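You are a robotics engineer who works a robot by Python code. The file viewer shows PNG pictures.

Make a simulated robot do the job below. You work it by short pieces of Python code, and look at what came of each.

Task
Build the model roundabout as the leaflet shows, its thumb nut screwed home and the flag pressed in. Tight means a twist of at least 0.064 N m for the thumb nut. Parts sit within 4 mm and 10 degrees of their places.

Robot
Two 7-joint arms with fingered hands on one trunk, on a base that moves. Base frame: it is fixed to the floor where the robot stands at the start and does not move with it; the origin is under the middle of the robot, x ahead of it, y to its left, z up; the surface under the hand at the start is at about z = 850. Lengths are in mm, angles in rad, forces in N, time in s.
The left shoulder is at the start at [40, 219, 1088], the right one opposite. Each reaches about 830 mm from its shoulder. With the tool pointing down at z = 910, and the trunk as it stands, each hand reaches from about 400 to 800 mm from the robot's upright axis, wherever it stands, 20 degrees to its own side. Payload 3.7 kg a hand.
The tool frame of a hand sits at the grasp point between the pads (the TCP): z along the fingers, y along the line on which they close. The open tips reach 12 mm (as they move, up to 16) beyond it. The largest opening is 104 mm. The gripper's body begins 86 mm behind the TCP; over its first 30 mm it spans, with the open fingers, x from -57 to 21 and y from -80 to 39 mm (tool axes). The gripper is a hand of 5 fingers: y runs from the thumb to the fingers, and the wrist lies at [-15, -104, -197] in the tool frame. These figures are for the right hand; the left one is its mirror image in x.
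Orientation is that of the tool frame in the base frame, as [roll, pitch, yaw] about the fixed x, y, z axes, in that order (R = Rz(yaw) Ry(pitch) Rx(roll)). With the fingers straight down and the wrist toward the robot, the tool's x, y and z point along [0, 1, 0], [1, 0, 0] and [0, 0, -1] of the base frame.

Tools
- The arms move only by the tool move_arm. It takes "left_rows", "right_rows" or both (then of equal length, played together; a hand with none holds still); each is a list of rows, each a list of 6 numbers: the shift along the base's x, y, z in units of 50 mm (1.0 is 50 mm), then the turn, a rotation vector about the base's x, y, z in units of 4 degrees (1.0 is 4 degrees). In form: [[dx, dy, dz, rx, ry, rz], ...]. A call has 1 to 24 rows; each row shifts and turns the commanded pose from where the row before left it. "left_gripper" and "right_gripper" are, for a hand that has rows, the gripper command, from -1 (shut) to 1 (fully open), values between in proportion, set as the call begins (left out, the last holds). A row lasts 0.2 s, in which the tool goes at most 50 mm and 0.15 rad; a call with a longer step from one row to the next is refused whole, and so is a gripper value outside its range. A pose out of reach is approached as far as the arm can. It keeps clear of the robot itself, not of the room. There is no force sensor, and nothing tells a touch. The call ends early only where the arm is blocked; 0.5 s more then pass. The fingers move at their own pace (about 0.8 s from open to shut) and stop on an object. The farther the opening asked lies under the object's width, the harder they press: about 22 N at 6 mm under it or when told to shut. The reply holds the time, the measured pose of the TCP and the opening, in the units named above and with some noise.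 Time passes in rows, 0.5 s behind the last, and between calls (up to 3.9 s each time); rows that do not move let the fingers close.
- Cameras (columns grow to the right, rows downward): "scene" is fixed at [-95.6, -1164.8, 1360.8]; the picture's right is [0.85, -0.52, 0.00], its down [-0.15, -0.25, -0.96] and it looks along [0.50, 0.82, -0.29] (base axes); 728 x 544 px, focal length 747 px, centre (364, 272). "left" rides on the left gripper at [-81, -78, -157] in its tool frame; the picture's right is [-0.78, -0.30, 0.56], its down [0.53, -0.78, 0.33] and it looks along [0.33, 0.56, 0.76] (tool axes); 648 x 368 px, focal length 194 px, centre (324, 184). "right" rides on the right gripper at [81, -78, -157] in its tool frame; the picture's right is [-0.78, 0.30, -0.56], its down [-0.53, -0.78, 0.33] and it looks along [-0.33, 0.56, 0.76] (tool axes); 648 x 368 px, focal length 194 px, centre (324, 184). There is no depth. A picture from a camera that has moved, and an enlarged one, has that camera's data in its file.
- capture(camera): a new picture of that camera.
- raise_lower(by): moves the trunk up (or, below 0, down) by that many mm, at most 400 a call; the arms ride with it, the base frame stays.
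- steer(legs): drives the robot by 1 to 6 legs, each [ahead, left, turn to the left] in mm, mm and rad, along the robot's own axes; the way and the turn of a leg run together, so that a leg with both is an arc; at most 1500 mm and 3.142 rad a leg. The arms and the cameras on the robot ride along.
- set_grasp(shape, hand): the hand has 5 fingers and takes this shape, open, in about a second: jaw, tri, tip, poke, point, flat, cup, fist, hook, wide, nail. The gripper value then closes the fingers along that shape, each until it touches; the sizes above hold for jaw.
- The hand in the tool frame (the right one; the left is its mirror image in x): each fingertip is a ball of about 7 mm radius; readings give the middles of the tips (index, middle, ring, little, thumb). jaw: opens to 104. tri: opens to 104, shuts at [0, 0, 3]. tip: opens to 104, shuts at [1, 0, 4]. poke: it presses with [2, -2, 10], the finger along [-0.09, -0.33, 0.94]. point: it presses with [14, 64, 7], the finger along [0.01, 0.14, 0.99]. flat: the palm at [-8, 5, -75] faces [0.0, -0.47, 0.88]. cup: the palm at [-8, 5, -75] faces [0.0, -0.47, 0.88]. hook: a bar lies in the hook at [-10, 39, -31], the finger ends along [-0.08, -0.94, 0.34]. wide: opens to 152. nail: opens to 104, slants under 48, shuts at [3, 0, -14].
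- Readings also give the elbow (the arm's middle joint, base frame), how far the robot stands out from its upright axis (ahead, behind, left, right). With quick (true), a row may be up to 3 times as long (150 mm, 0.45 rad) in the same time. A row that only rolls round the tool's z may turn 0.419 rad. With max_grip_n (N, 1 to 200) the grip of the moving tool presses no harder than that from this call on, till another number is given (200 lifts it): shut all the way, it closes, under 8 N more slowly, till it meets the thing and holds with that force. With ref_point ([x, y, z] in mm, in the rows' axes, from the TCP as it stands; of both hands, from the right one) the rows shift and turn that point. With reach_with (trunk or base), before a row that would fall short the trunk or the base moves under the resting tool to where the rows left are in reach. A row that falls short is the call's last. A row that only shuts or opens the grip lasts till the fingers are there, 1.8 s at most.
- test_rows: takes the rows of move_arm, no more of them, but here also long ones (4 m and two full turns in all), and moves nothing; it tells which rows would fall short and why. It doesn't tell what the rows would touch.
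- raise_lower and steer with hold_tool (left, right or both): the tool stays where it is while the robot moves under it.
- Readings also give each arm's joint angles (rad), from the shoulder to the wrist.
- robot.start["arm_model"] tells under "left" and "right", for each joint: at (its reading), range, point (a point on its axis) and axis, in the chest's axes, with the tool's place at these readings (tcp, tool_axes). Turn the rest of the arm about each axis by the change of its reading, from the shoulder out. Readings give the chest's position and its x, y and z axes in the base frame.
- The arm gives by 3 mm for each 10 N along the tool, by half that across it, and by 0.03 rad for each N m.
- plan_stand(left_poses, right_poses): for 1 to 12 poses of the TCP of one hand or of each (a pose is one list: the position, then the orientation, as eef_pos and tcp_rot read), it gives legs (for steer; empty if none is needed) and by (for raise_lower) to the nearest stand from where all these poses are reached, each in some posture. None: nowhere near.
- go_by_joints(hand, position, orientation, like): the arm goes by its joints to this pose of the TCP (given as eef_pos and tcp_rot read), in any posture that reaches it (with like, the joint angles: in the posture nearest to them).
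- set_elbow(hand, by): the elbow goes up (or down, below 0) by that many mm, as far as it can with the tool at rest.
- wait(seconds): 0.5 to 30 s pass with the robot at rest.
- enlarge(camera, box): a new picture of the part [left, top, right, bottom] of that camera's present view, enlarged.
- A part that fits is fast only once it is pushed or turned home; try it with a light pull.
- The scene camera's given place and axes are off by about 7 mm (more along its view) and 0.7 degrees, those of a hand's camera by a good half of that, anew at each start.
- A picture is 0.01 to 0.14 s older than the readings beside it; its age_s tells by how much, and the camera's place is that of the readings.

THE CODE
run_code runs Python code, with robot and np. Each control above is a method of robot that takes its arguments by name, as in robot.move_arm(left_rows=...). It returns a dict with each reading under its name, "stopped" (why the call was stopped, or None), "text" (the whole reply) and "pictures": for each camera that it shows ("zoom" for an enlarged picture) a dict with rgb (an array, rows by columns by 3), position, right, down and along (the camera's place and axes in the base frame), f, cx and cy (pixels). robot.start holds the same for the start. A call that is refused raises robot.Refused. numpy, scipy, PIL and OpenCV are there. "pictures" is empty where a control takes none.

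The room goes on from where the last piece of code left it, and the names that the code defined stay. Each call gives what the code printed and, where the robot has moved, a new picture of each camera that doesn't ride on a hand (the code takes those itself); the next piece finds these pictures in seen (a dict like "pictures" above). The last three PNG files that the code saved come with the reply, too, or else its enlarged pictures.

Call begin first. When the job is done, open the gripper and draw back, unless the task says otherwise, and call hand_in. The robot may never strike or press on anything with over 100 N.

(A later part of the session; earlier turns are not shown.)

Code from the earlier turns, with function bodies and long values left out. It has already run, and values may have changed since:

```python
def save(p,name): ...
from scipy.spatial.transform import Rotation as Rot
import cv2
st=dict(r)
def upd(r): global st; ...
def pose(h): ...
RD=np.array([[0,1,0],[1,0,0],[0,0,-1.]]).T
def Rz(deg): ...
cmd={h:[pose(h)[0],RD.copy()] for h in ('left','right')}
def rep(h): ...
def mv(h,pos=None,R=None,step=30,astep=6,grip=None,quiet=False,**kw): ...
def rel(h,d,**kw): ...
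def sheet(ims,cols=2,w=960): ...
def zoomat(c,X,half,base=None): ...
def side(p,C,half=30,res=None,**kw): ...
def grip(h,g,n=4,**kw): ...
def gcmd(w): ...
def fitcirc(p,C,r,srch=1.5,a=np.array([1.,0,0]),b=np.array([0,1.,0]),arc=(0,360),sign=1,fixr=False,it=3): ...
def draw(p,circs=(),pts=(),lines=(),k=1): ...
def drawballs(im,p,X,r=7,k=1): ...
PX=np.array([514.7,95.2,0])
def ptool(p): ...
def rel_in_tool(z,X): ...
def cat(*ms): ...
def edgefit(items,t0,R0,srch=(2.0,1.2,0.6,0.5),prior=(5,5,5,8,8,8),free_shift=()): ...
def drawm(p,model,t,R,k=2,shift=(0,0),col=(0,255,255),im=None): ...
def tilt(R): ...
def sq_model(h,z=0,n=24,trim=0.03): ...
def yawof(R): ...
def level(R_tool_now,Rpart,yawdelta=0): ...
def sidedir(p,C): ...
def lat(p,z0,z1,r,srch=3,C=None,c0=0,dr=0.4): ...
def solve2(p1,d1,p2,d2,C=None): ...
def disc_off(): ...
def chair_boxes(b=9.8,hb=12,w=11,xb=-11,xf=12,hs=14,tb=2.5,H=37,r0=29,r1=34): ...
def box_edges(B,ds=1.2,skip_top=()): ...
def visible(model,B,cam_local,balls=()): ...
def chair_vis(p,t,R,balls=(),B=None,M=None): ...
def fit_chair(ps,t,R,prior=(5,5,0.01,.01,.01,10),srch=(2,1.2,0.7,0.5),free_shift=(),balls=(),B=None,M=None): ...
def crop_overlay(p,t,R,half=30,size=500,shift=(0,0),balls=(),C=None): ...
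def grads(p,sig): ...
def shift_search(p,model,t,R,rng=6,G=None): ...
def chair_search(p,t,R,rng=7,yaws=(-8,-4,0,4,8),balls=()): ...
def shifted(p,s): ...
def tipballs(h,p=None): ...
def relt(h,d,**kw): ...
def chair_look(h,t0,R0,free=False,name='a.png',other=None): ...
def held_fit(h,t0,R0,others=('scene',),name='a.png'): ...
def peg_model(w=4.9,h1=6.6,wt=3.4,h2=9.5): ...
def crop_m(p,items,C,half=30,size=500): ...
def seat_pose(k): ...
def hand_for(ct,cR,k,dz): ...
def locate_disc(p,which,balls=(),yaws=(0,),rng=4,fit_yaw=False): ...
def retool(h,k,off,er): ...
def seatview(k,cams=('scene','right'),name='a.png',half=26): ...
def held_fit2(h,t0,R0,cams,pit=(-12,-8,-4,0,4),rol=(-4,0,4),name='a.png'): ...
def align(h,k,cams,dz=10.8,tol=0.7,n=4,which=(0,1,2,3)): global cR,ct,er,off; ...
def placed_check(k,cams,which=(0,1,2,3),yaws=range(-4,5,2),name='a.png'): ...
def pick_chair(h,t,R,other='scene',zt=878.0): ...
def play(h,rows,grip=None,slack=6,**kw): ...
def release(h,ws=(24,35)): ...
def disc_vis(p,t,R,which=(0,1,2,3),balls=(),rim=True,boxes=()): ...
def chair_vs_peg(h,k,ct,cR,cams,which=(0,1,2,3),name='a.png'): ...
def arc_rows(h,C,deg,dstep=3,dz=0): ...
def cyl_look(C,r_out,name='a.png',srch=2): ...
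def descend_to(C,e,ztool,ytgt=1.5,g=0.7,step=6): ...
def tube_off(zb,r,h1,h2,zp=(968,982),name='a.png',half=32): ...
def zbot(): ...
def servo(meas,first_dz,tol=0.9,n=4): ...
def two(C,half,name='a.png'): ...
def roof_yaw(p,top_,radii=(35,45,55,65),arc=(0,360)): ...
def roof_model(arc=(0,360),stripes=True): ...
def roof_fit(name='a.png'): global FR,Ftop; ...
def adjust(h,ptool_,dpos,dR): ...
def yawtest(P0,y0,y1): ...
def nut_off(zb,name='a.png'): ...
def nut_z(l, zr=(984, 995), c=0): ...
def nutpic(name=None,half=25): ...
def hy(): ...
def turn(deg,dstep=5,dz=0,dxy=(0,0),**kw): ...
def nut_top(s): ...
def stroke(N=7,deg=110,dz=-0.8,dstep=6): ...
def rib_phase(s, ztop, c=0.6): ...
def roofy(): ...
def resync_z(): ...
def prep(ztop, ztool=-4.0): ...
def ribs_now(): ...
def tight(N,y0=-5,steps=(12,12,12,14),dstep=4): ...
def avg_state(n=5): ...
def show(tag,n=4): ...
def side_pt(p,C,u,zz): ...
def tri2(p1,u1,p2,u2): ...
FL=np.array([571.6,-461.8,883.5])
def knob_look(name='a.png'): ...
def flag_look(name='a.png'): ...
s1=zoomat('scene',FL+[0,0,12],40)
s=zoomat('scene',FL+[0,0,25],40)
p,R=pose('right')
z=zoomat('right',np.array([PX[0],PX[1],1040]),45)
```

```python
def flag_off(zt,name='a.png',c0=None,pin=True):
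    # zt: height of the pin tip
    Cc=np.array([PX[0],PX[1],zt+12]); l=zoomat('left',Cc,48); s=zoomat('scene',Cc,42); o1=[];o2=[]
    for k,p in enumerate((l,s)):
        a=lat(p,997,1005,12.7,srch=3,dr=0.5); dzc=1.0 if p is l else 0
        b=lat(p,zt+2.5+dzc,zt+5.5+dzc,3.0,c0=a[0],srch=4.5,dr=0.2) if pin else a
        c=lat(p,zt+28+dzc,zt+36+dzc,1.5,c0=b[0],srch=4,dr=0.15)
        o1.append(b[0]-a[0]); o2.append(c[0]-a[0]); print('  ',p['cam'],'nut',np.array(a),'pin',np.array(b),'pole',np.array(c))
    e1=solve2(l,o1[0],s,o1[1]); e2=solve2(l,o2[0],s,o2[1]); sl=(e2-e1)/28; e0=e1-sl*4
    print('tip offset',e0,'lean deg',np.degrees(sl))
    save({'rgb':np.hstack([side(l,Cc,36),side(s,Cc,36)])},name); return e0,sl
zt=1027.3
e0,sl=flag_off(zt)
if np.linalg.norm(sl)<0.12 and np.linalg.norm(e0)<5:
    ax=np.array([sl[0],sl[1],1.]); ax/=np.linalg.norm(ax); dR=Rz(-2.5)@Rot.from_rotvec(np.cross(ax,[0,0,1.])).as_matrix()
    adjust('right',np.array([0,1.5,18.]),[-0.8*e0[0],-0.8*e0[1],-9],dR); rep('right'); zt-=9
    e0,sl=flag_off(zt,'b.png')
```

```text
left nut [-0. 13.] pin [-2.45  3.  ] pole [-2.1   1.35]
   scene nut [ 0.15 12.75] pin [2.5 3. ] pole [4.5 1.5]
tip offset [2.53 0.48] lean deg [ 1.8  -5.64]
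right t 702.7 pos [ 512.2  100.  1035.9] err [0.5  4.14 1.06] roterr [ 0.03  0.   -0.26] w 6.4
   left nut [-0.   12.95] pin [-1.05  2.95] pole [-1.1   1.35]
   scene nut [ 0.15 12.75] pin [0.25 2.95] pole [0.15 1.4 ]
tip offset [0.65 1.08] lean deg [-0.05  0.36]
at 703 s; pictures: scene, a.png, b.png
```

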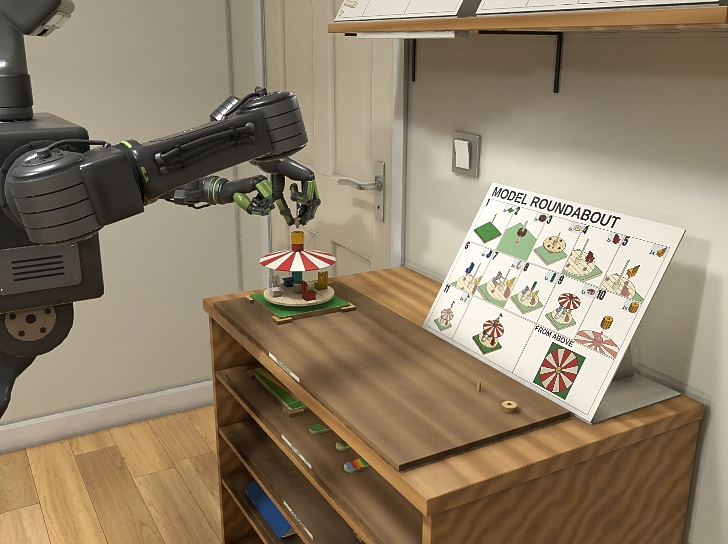

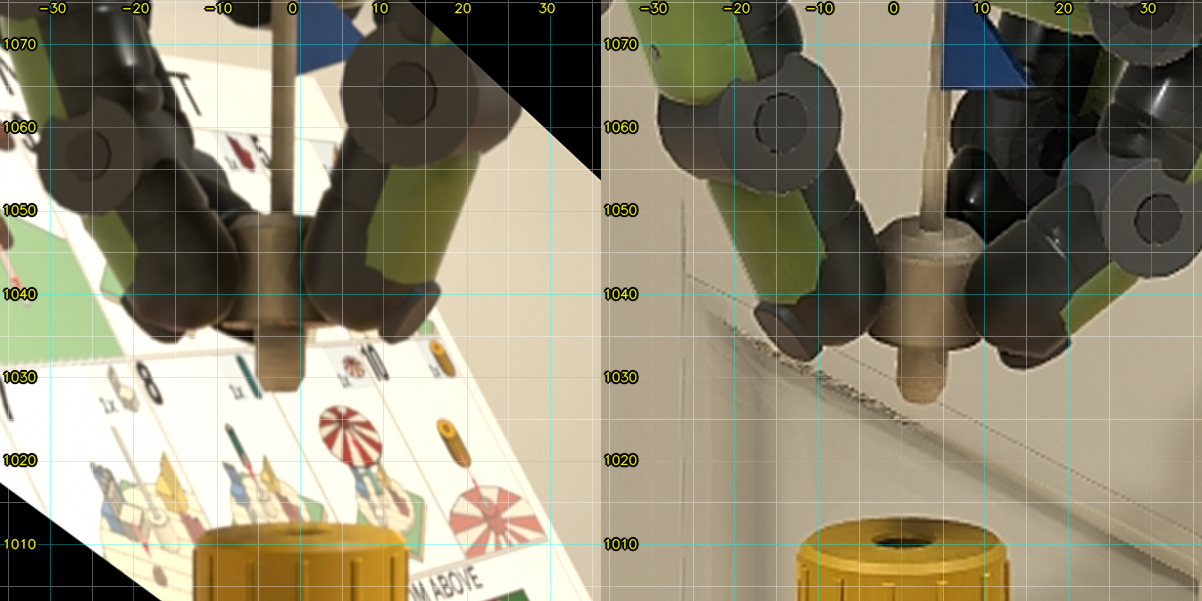

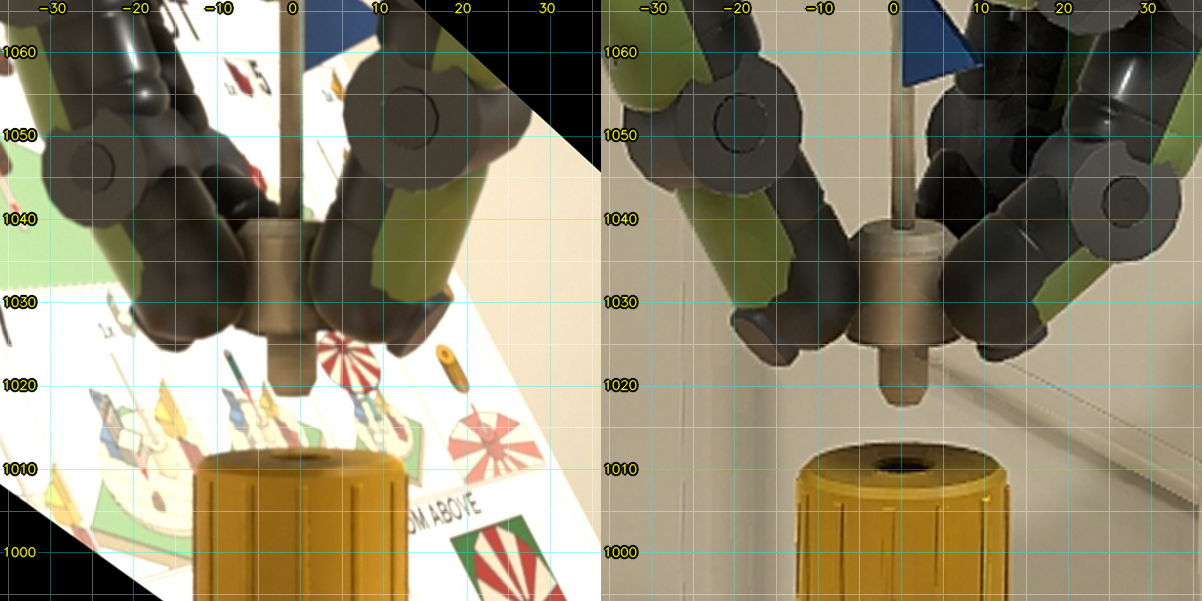

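```python
rel('right',[-0.6*e0[0],-0.7*e0[1],-5.5],step=2); zt-=5.5
e0,sl=flag_off(zt,'a.png')
n=0
while np.linalg.norm(e0)>0.7 and n<3:
    rel('right',[-0.55*e0[0],-0.55*e0[1],0.3*(-1)**n],step=2,quiet=True); e0,sl=flag_off(zt,'a.png'); n+=1
```

```text
right t 703.6 pos [ 512.5   95.4 1031.6] err [1.19 0.3  2.26] roterr [ 0.03  0.   -0.26] w 6.4
   left nut [-0.05 12.95] pin [0.05 2.95] pole [-0.    1.35]
   scene nut [ 0.15 12.75] pin [1.4 3. ] pole [1.3 1.4]
tip offset [ 0.62 -1.61] lean deg [-0.05  0.36]
   left nut [-0.05 12.95] pin [0.35 2.95] pole [0.3 1.4]
   scene nut [ 0.15 12.75] pin [-0.    3.05] pole [-0.1  1.4]
tip offset [-0.3  -0.31] lean deg [-0.05  0.36]
at 704 s; pictures: scene, a.png
```

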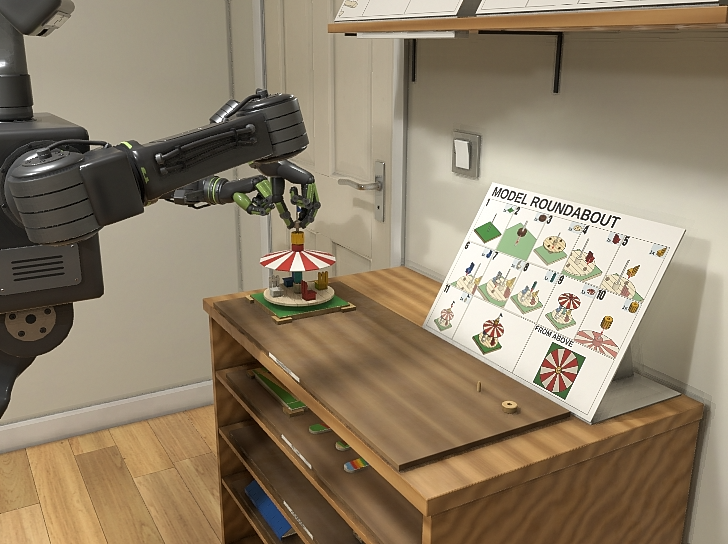

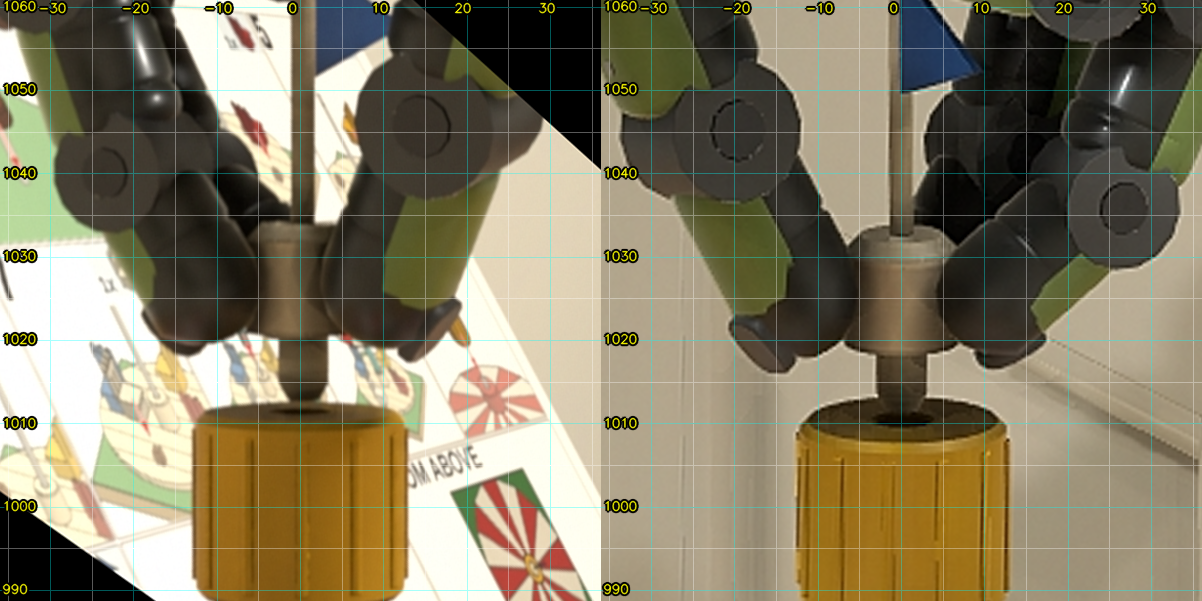

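```python
FC=np.array([PX[0],PX[1],1022.])
rel('right',[0.1,0.1,-3.5],step=1); two(FC,26,'a.png')
rel('right',[0,0,-3],step=1); two(FC,26,'b.png')
```

```text
right t 705.0 pos [ 513.6   97.  1026.9] err [2.53 0.91 0.76] roterr [ 0.2  -0.03 -0.2 ] w 6.4
right t 706.0 pos [ 512.6   97.9 1025. ] err [1.53 1.81 1.86] roterr [ 0.25 -0.1  -0.19] w 6.9
at 706 s; pictures: scene, a.png, b.png
```

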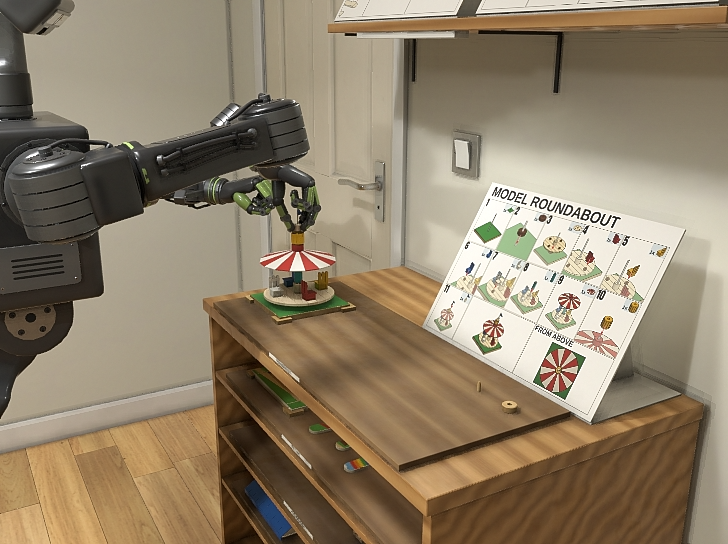

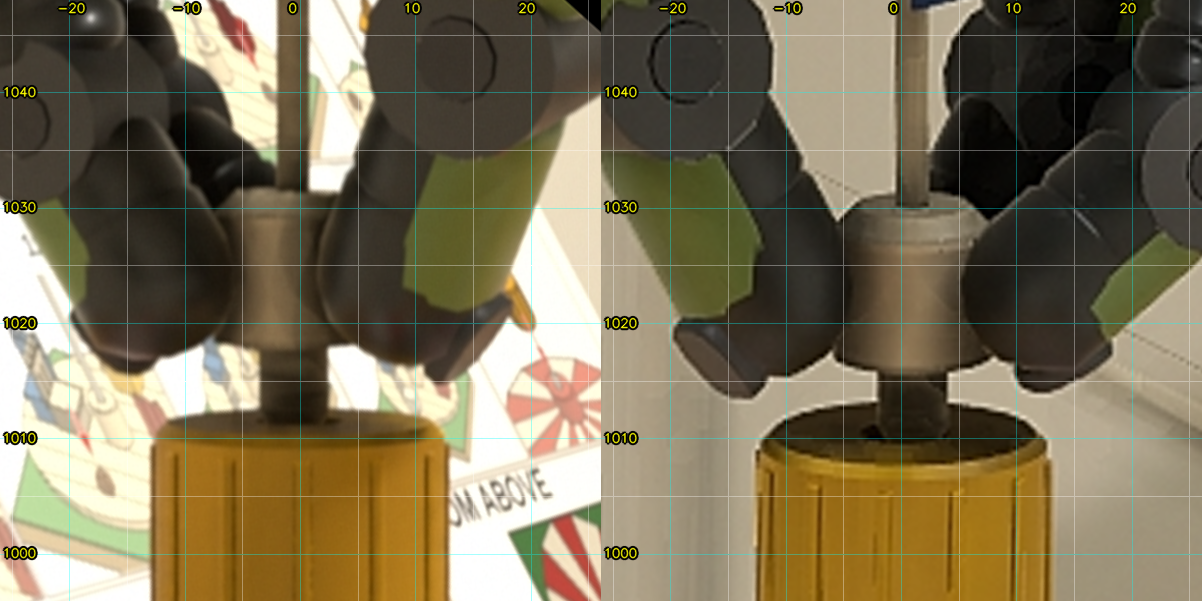

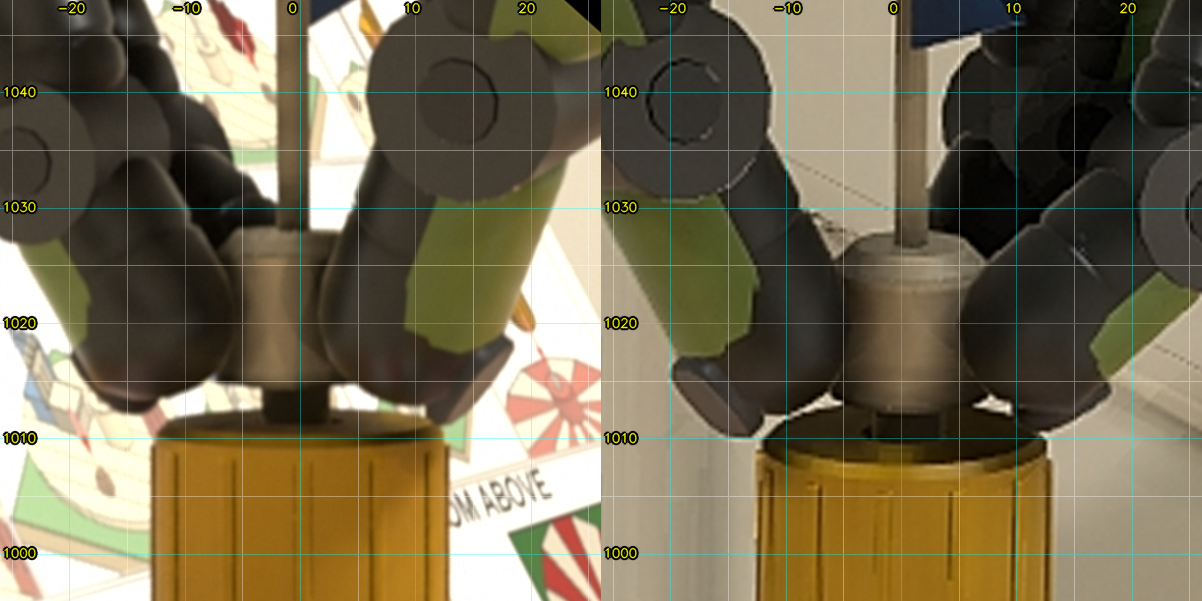

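```python
rel('right',[-0.4,0,-2.2],step=0.8); two(FC,26,'a.png')
rel('right',[0,0,-2.0],step=0.8); two(FC,26,'b.png'); print(st['right_fingertips'])
```

```text
right t 706.7 pos [ 512.4   97.7 1022.6] err [1.73 1.61 1.66] roterr [ 0.25 -0.1  -0.19] w 6.9
right t 707.7 pos [ 512.1   97.3 1022.6] err [1.43 1.21 3.66] roterr [-0.14 -0.26 -0.23] w 7.0
[[9.4, 9.7, 3.4], [-9.0, 10.8, 4.5], [-25.1, -6.0, -61.7], [-36.5, -7.4, -68.0], [1.7, -9.9, 3.2]]
at 708 s; pictures: scene, a.png, b.png
```

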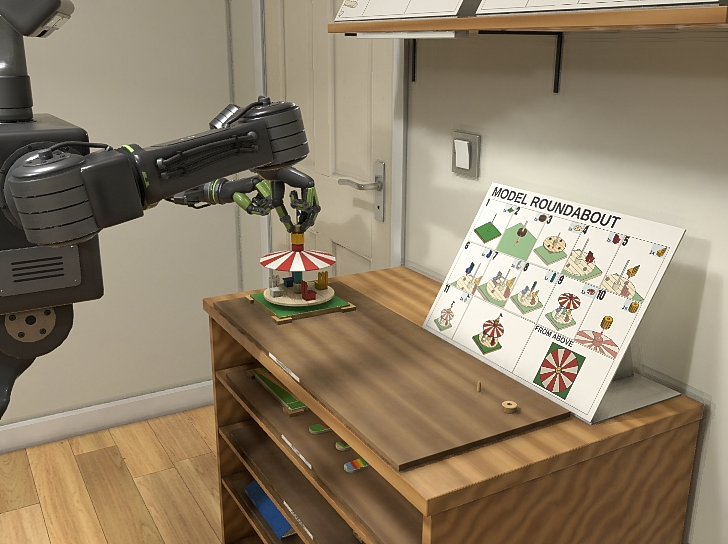

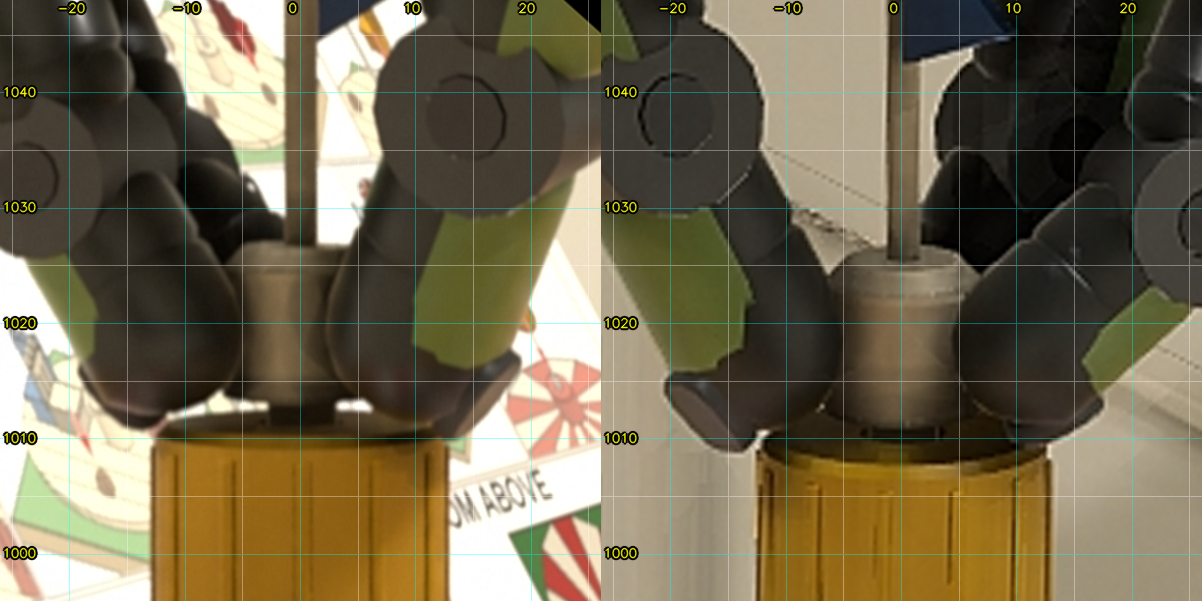

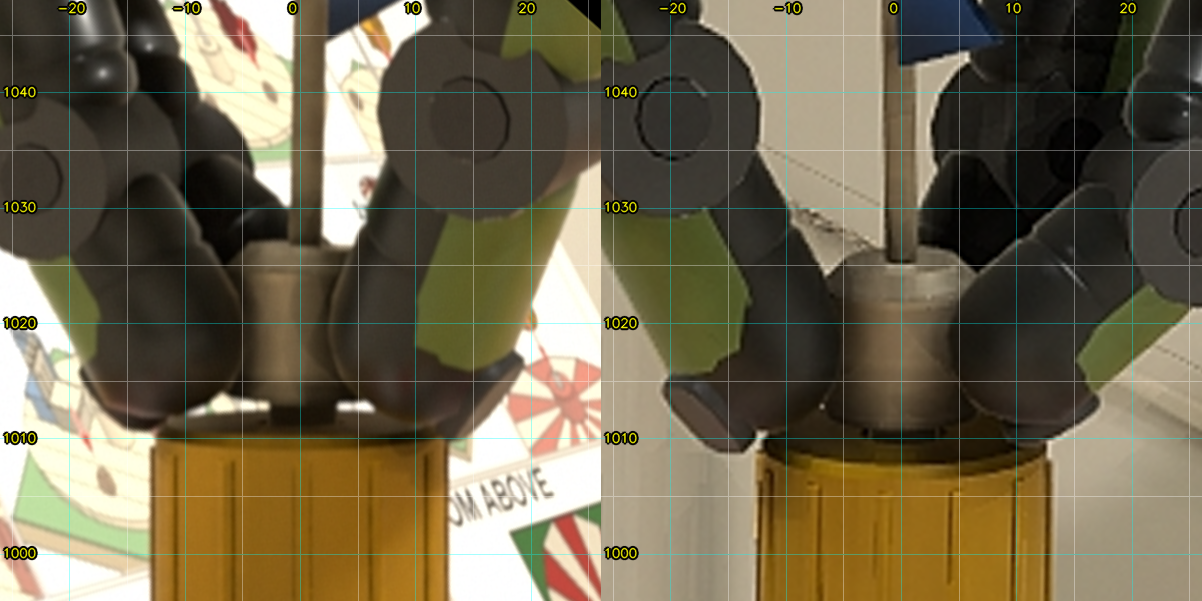

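```python
rel('right',[0,0,1.5],step=1,quiet=True)
release('right',(16,28))
rel('right',[0,0,6],step=2)
two(FC+[0,0,10],36,'a.png')
l=zoomat('left',FC-[0,0,5],20); s=zoomat('scene',FC-[0,0,5],20); save({'rgb':np.hstack([side(l,FC-[0,0,5],15),side(s,FC-[0,0,5],15)])},'b.png')
```

```text
27.9 [[8.4, 20.5, 4.6], [-9.0, 21.2, 3.7], [-24.9, -6.7, -55.1], [-37.4, -7.2, -61.9], [0.0, -22.5, 2.5]]
right t 711.0 pos [ 512.9   97.  1027.1] err [2.23 0.91 0.66] roterr [-0.22 -0.07 -0.25] w 28.4
at 711 s; pictures: scene, a.png, b.png
```

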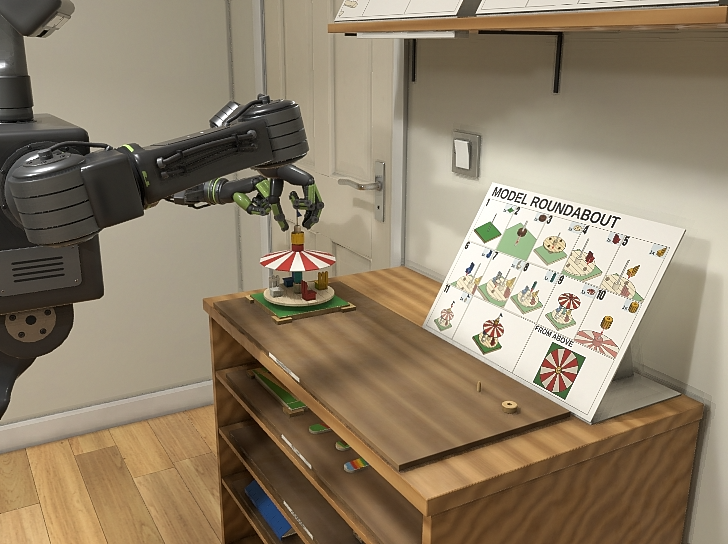

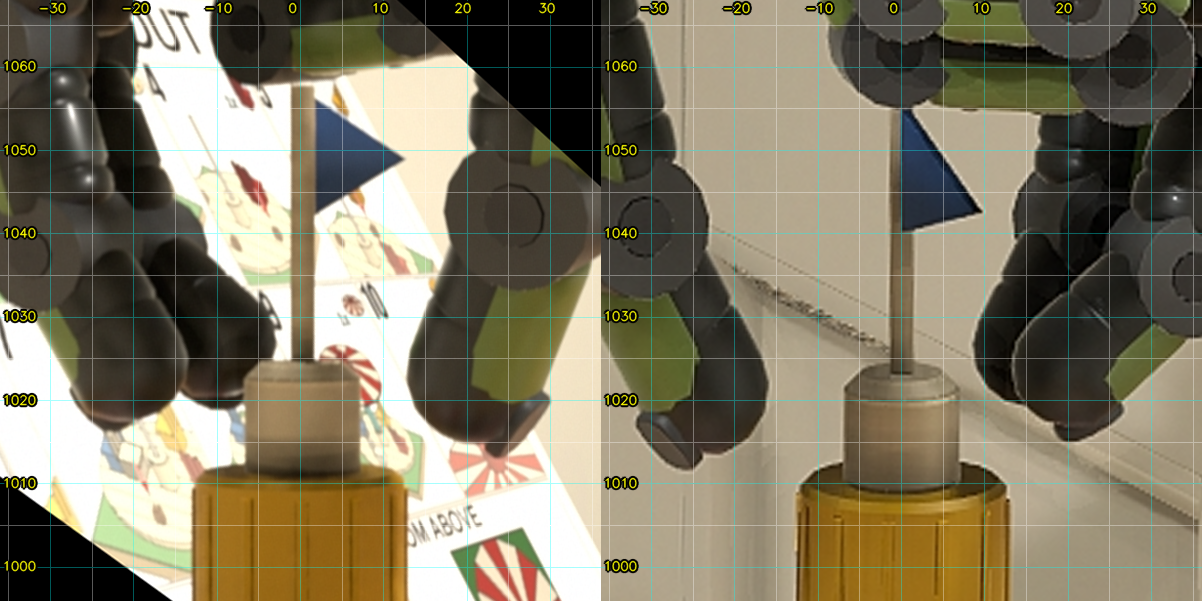

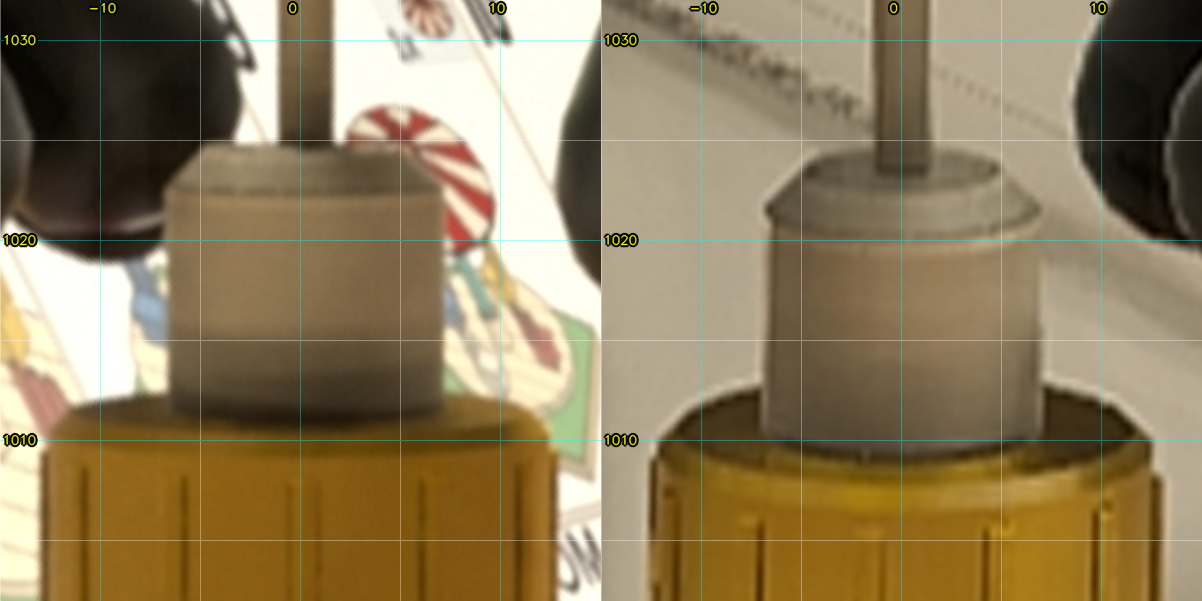

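```python
mv('right',[PX[0]-1.2,PX[1]-1.2,1027],Rz(-8)@RD,step=2,astep=2)
FL=np.array([PX[0],PX[1],1023.5])
def flag_look2(name='a.png'):
    z=zoomat('right',FL+[0,0,8],40)
    C1,r,inl=fitcirc(z,FL+[0,0,33.2],1.5,3.0,fixr=True,sign=0)
    C2,r,inl2=fitcirc(z,FL-[0,0,2],7,2.5,fixr=True,sign=0)
    C3,r,inl3=fitcirc(z,FL-[0,0,13.8],12.3,2.5,fixr=True,sign=0)
    print('pole',rel_in_tool(z,C1),round(inl,2),'knob',rel_in_tool(z,C2),round(inl2,2),'nut',rel_in_tool(z,C3),round(inl3,2))
    save({'rgb':drawballs(draw(z,[(C1,1.5),(C2,7),(C3,12.3)],k=2),z,[b[0] for b in tipballs('right',z)],k=2)},name); return rel_in_tool(z,C1),rel_in_tool(z,C2),rel_in_tool(z,C3)
es=flag_look2(); two(FC+[0,0,10],36,'b.png')
```

```text
right t 712.3 pos [ 515.5   94.3 1028.9] err [2.  0.3 1.9] roterr [-0.   -0.03 -0.18] w 28.4
pole [  0.69  -1.04 -27.17] 0.58 knob [ 0.55 -0.7   8.03] 0.81 nut [ 0.9  -0.53 19.83] 0.5
at 712 s; pictures: scene, a.png, b.png
```

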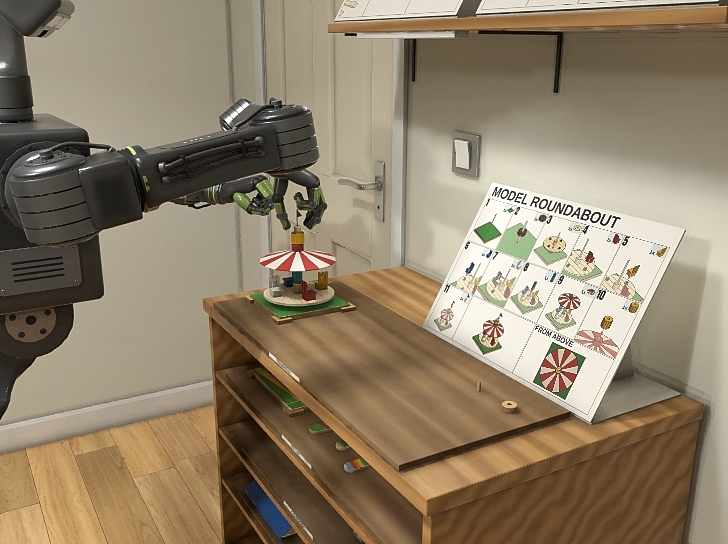

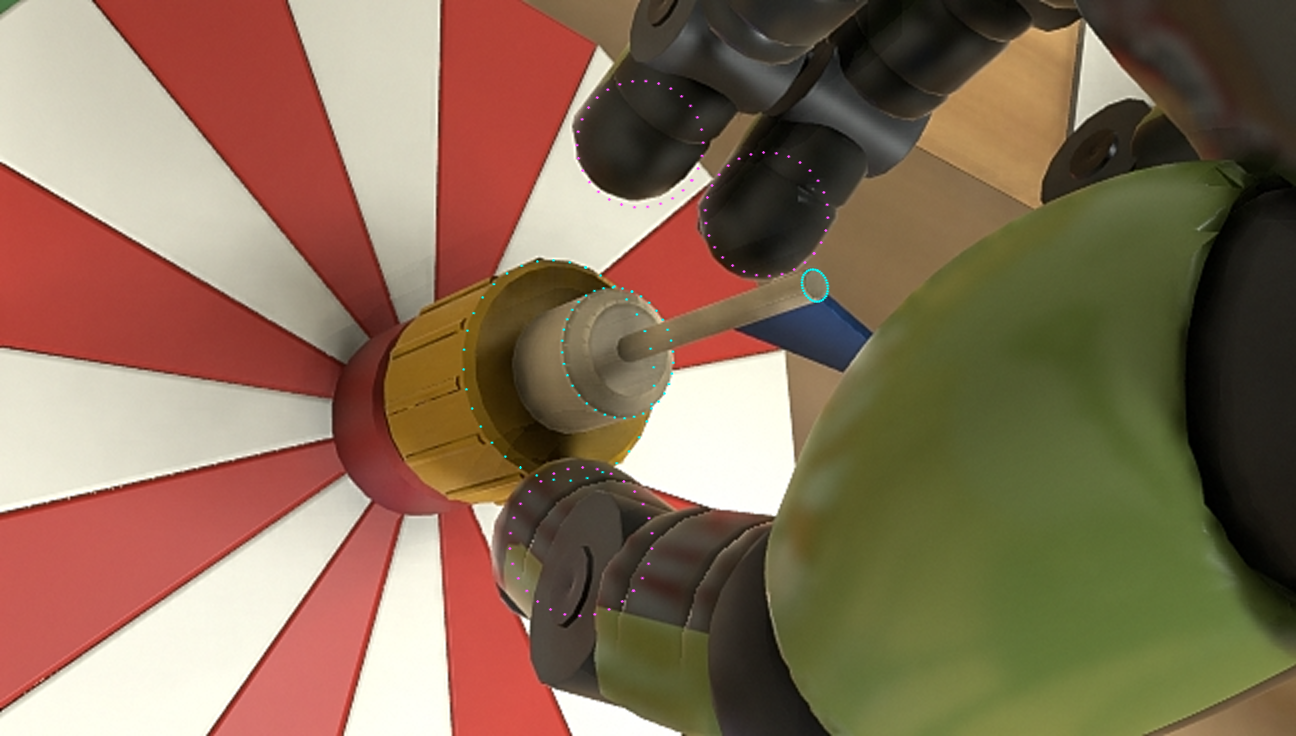

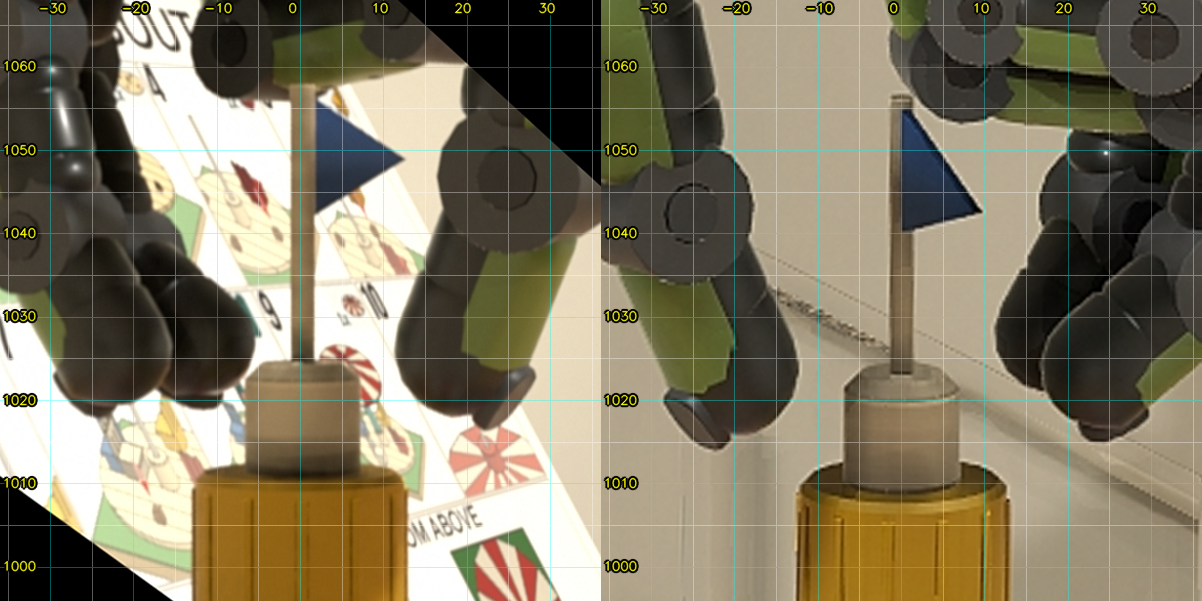

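```python
def knob_z(s=None):
    # height of the pole's top and of the knob's front bottom edge, from the scene and left cameras
    l=zoomat('left',FC+[0,0,12],40); s=zoomat('scene',FC+[0,0,12],34); return l,s
e=es[1]; d=cmd['right'][1]@np.array([0.6*e[0],0.75*(e[1]-1.7),0]); rel('right',[d[0],d[1],-5.0],step=2); es=flag_look2('c.png')
if abs(es[1][0])<1.5 and abs(es[1][1]-1.7)<1.8:
    grip('right',gcmd(20),1); grip('right',-1,8,max_grip_n=1.5); print(st['right_grip_width'],st['right_fingertips'])
    two(FC,26,'a.png')
    rel('right',[0,0,3.5],step=1); two(FC,26,'b.png')
```

```text
right t 713.2 pos [ 514.4   95.8 1022.3] err [2.63 1.23 0.3 ] roterr [-0.   -0.03 -0.18] w 28.4
pole [ -0.16   1.23 -32.54] 0.74 knob [-0.17  1.37  2.66] 0.7 nut [ 0.36  1.49 14.46] 0.41
9.5 [[9.1, 11.4, 3.6], [-9.2, 10.5, 4.0], [-24.4, -6.5, -56.4], [-37.0, -8.2, -62.9], [-0.2, -12.8, 2.5]]
right t 717.5 pos [ 513.8   96.2 1027.4] err [2.03 1.63 1.9 ] roterr [-0.   -0.03 -0.18] w 9.5
at 718 s; pictures: scene, c.png, a.png, b.png
```

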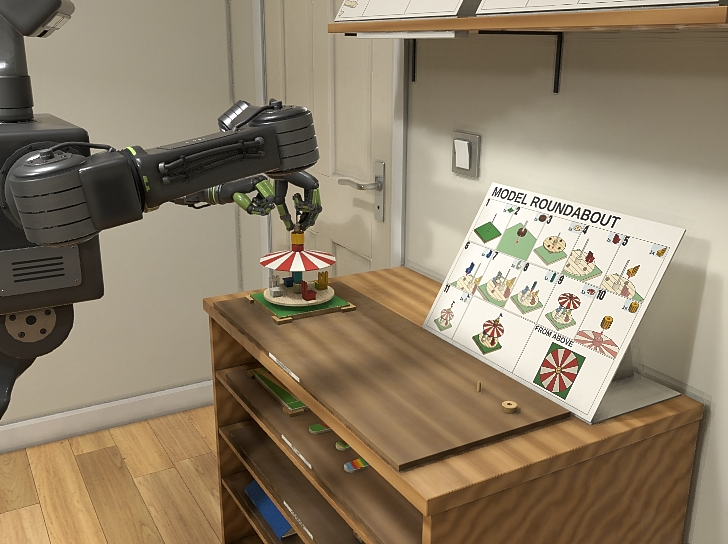

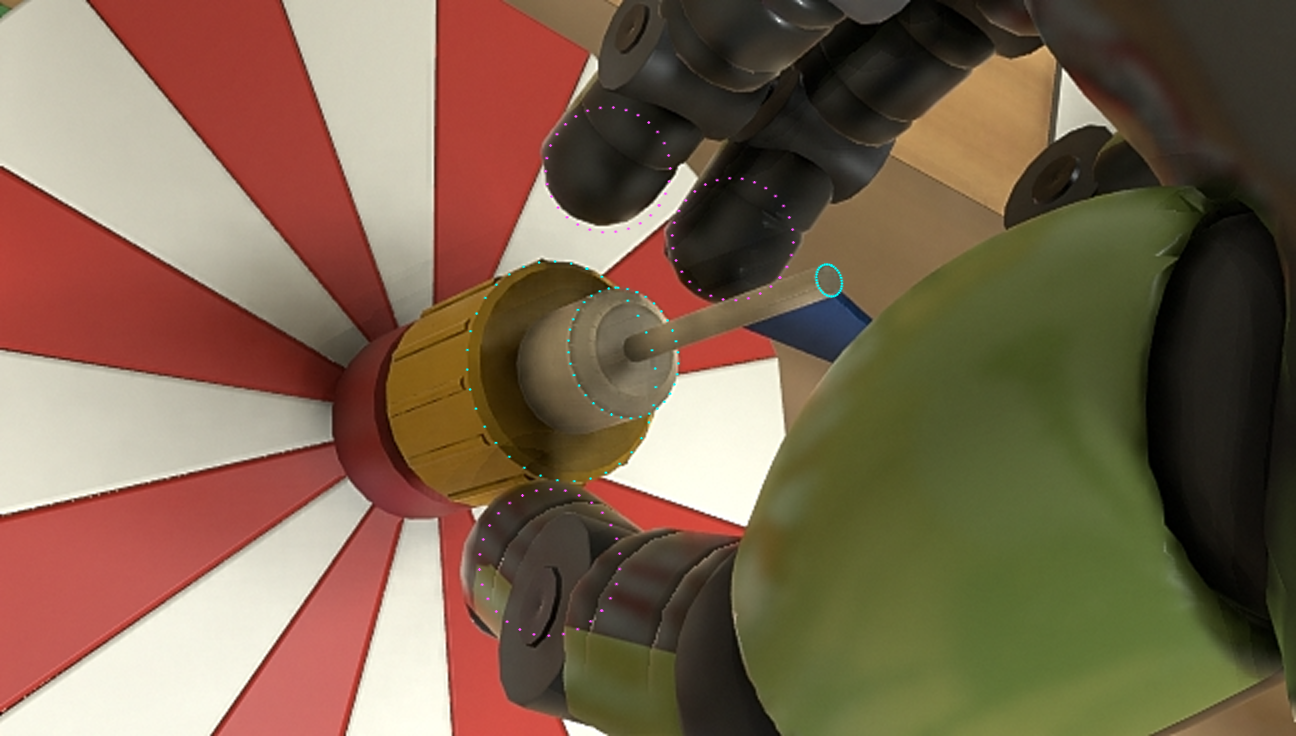

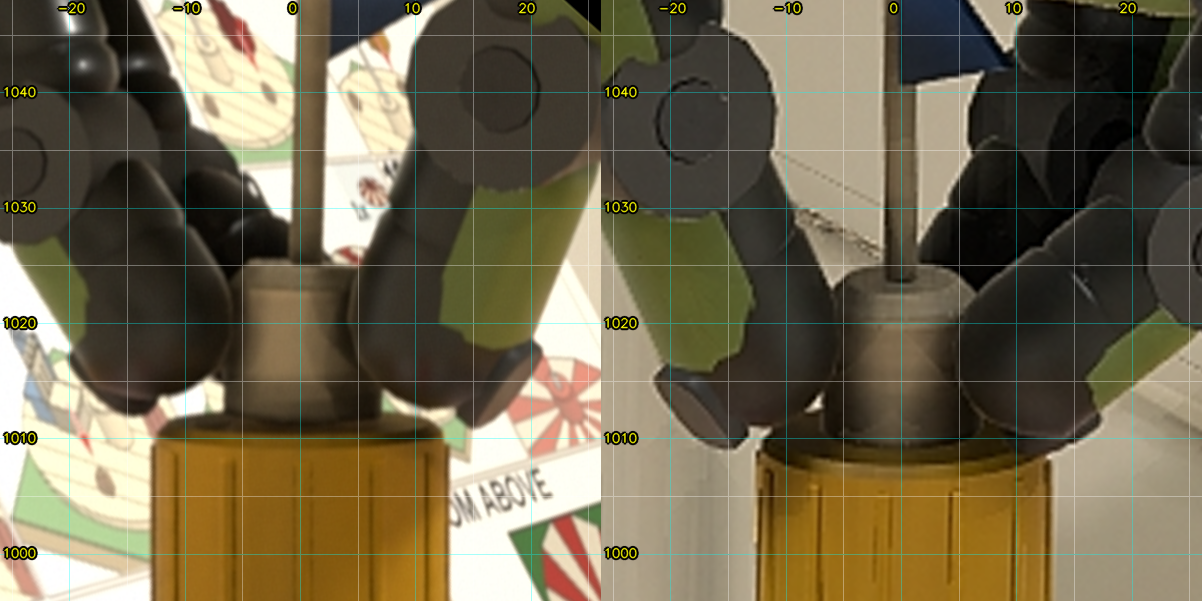

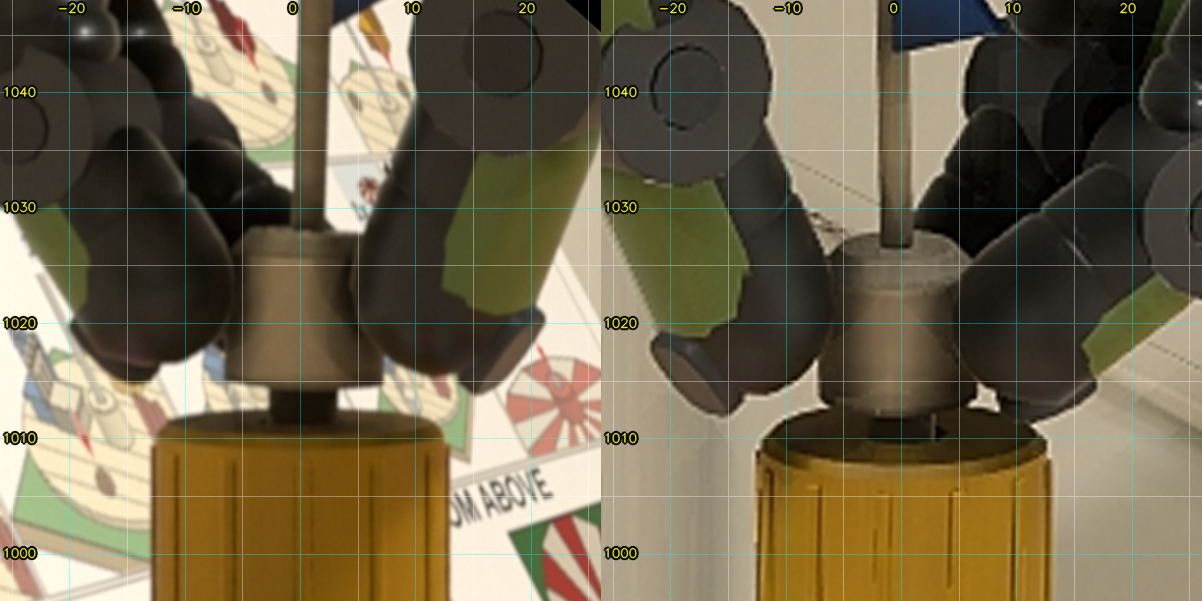

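```python
rel('right',[0.3,0,-3.6],step=1)
grip('right',gcmd(18),1)
rel('right',[0,0,3.8],step=1.5)
es=flag_look2('c.png')
grip('right',-1,5,max_grip_n=9); print(st['right_grip_width'],st['right_fingertips'])
two(FC,26,'a.png')
rel('right',[0,0,-3.5],step=0.9,slack=9); print(st['right_grip_width'],st['right_fingertips']); two(FC,26,'b.png')
```

```text
right t 718.4 pos [ 513.2   95.2 1022.8] err [1.13 0.63 0.9 ] roterr [-0.   -0.03 -0.18] w 9.5
right t 720.5 pos [ 512.4   96.3 1026.2] err [0.33 1.73 0.5 ] roterr [-0.   -0.03 -0.18] w 18.5
pole [ -0.07   1.01 -29.23] 0.58 knob [-0.21  1.35  5.97] 0.73 nut [ 0.01  1.14 17.77] 0.3
5.9 [[9.5, 9.9, 4.7], [-7.9, 9.9, 4.0], [-25.4, -6.5, -62.3], [-36.4, -6.1, -67.4], [-0.1, -10.8, 2.9]]
right t 723.3 pos [ 512.5   96.7 1025.8] err [0.43 2.13 3.6 ] roterr [-0.01 -0.09 -0.18] w 6.2
6.2 [[7.9, 9.6, 2.5], [-9.6, 8.8, 4.2], [-25.1, -4.4, -65.5], [-36.0, -5.0, -71.0], [-0.1, -10.8, 2.9]]
at 723 s; pictures: scene, c.png, a.png, b.png
```

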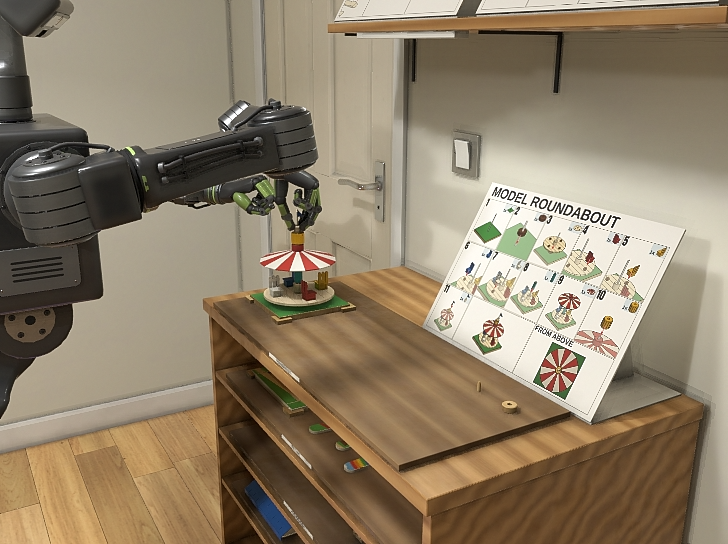

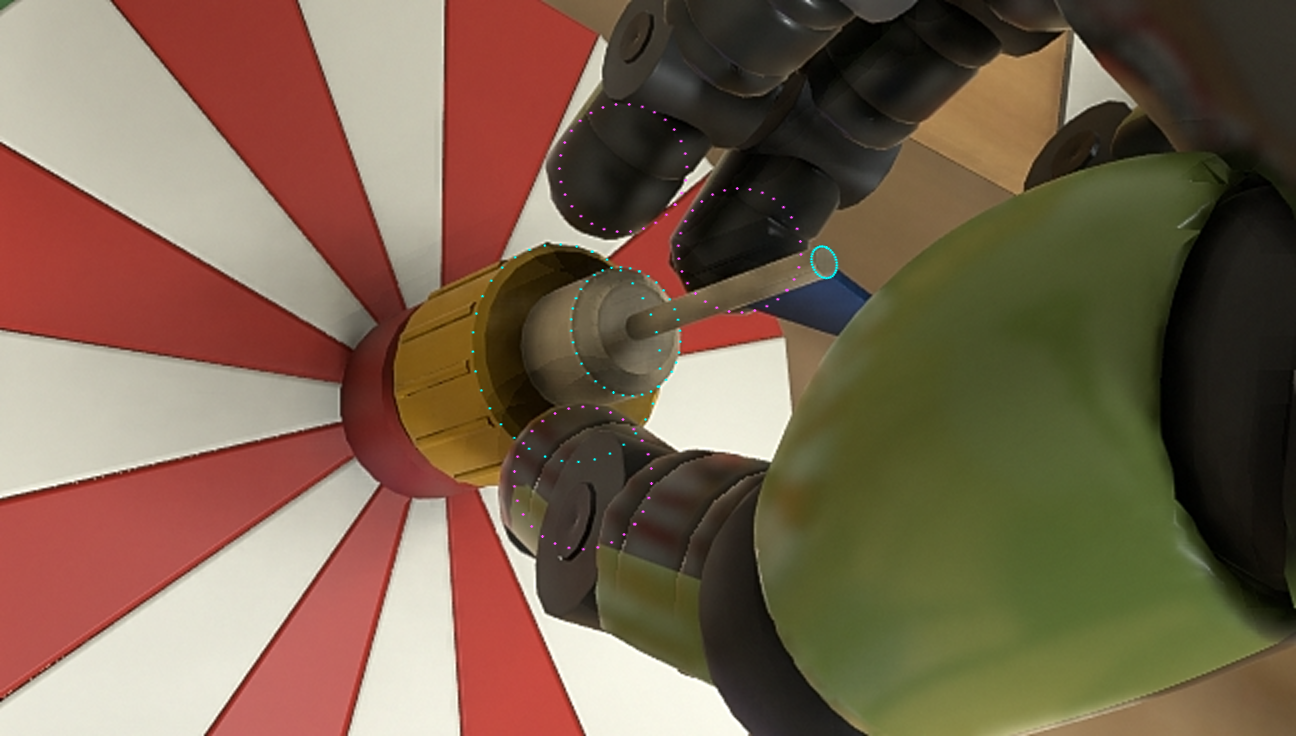

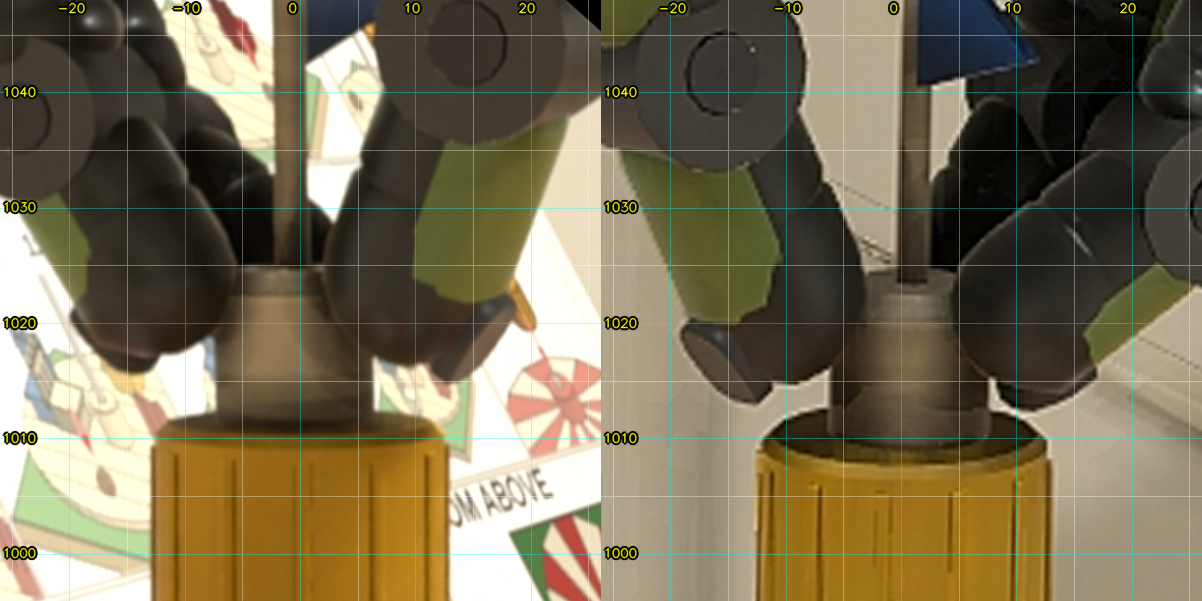

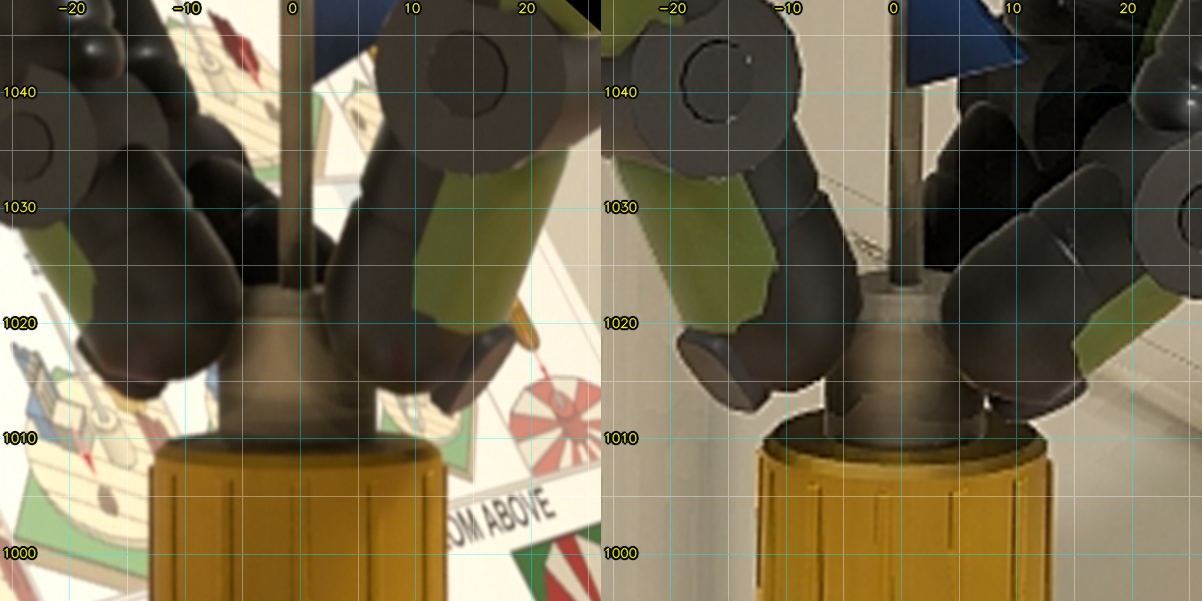

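```python
rel('right',[0,0,-3.0],step=0.8,slack=11); print(st['right_grip_width'],st['right_fingertips']); two(FC,26,'a.png')
upd(robot.wait(seconds=0.6)); print(pose('right')[0]-cmd['right'][0])
rel('right',[0,0,5.0],step=1.5,slack=11)
grip('right',gcmd(20),1); rep('right'); two(FC,26,'b.png')
```

```text
right t 724.2 pos [ 513.5   96.9 1025.4] err [1.43 2.33 6.2 ] roterr [ 0.15 -0.17 -0.12] w 6.4
6.4 [[7.9, 9.6, 2.5], [-9.6, 8.8, 4.2], [-25.1, -4.4, -65.5], [-36.0, -5.0, -71.0], [-0.2, -9.6, 3.2]]
[1.43 2.33 6.1 ]
right t 725.8 pos [ 513.8   97.7 1025.3] err [1.73 3.13 1.1 ] roterr [-0.11  0.05 -0.12] w 5.6
right t 727.1 pos [ 514.4   96.2 1025.5] err [2.33 1.63 1.3 ] roterr [-0.11  0.05 -0.12] w 20.4
at 727 s; pictures: scene, a.png, b.png
```

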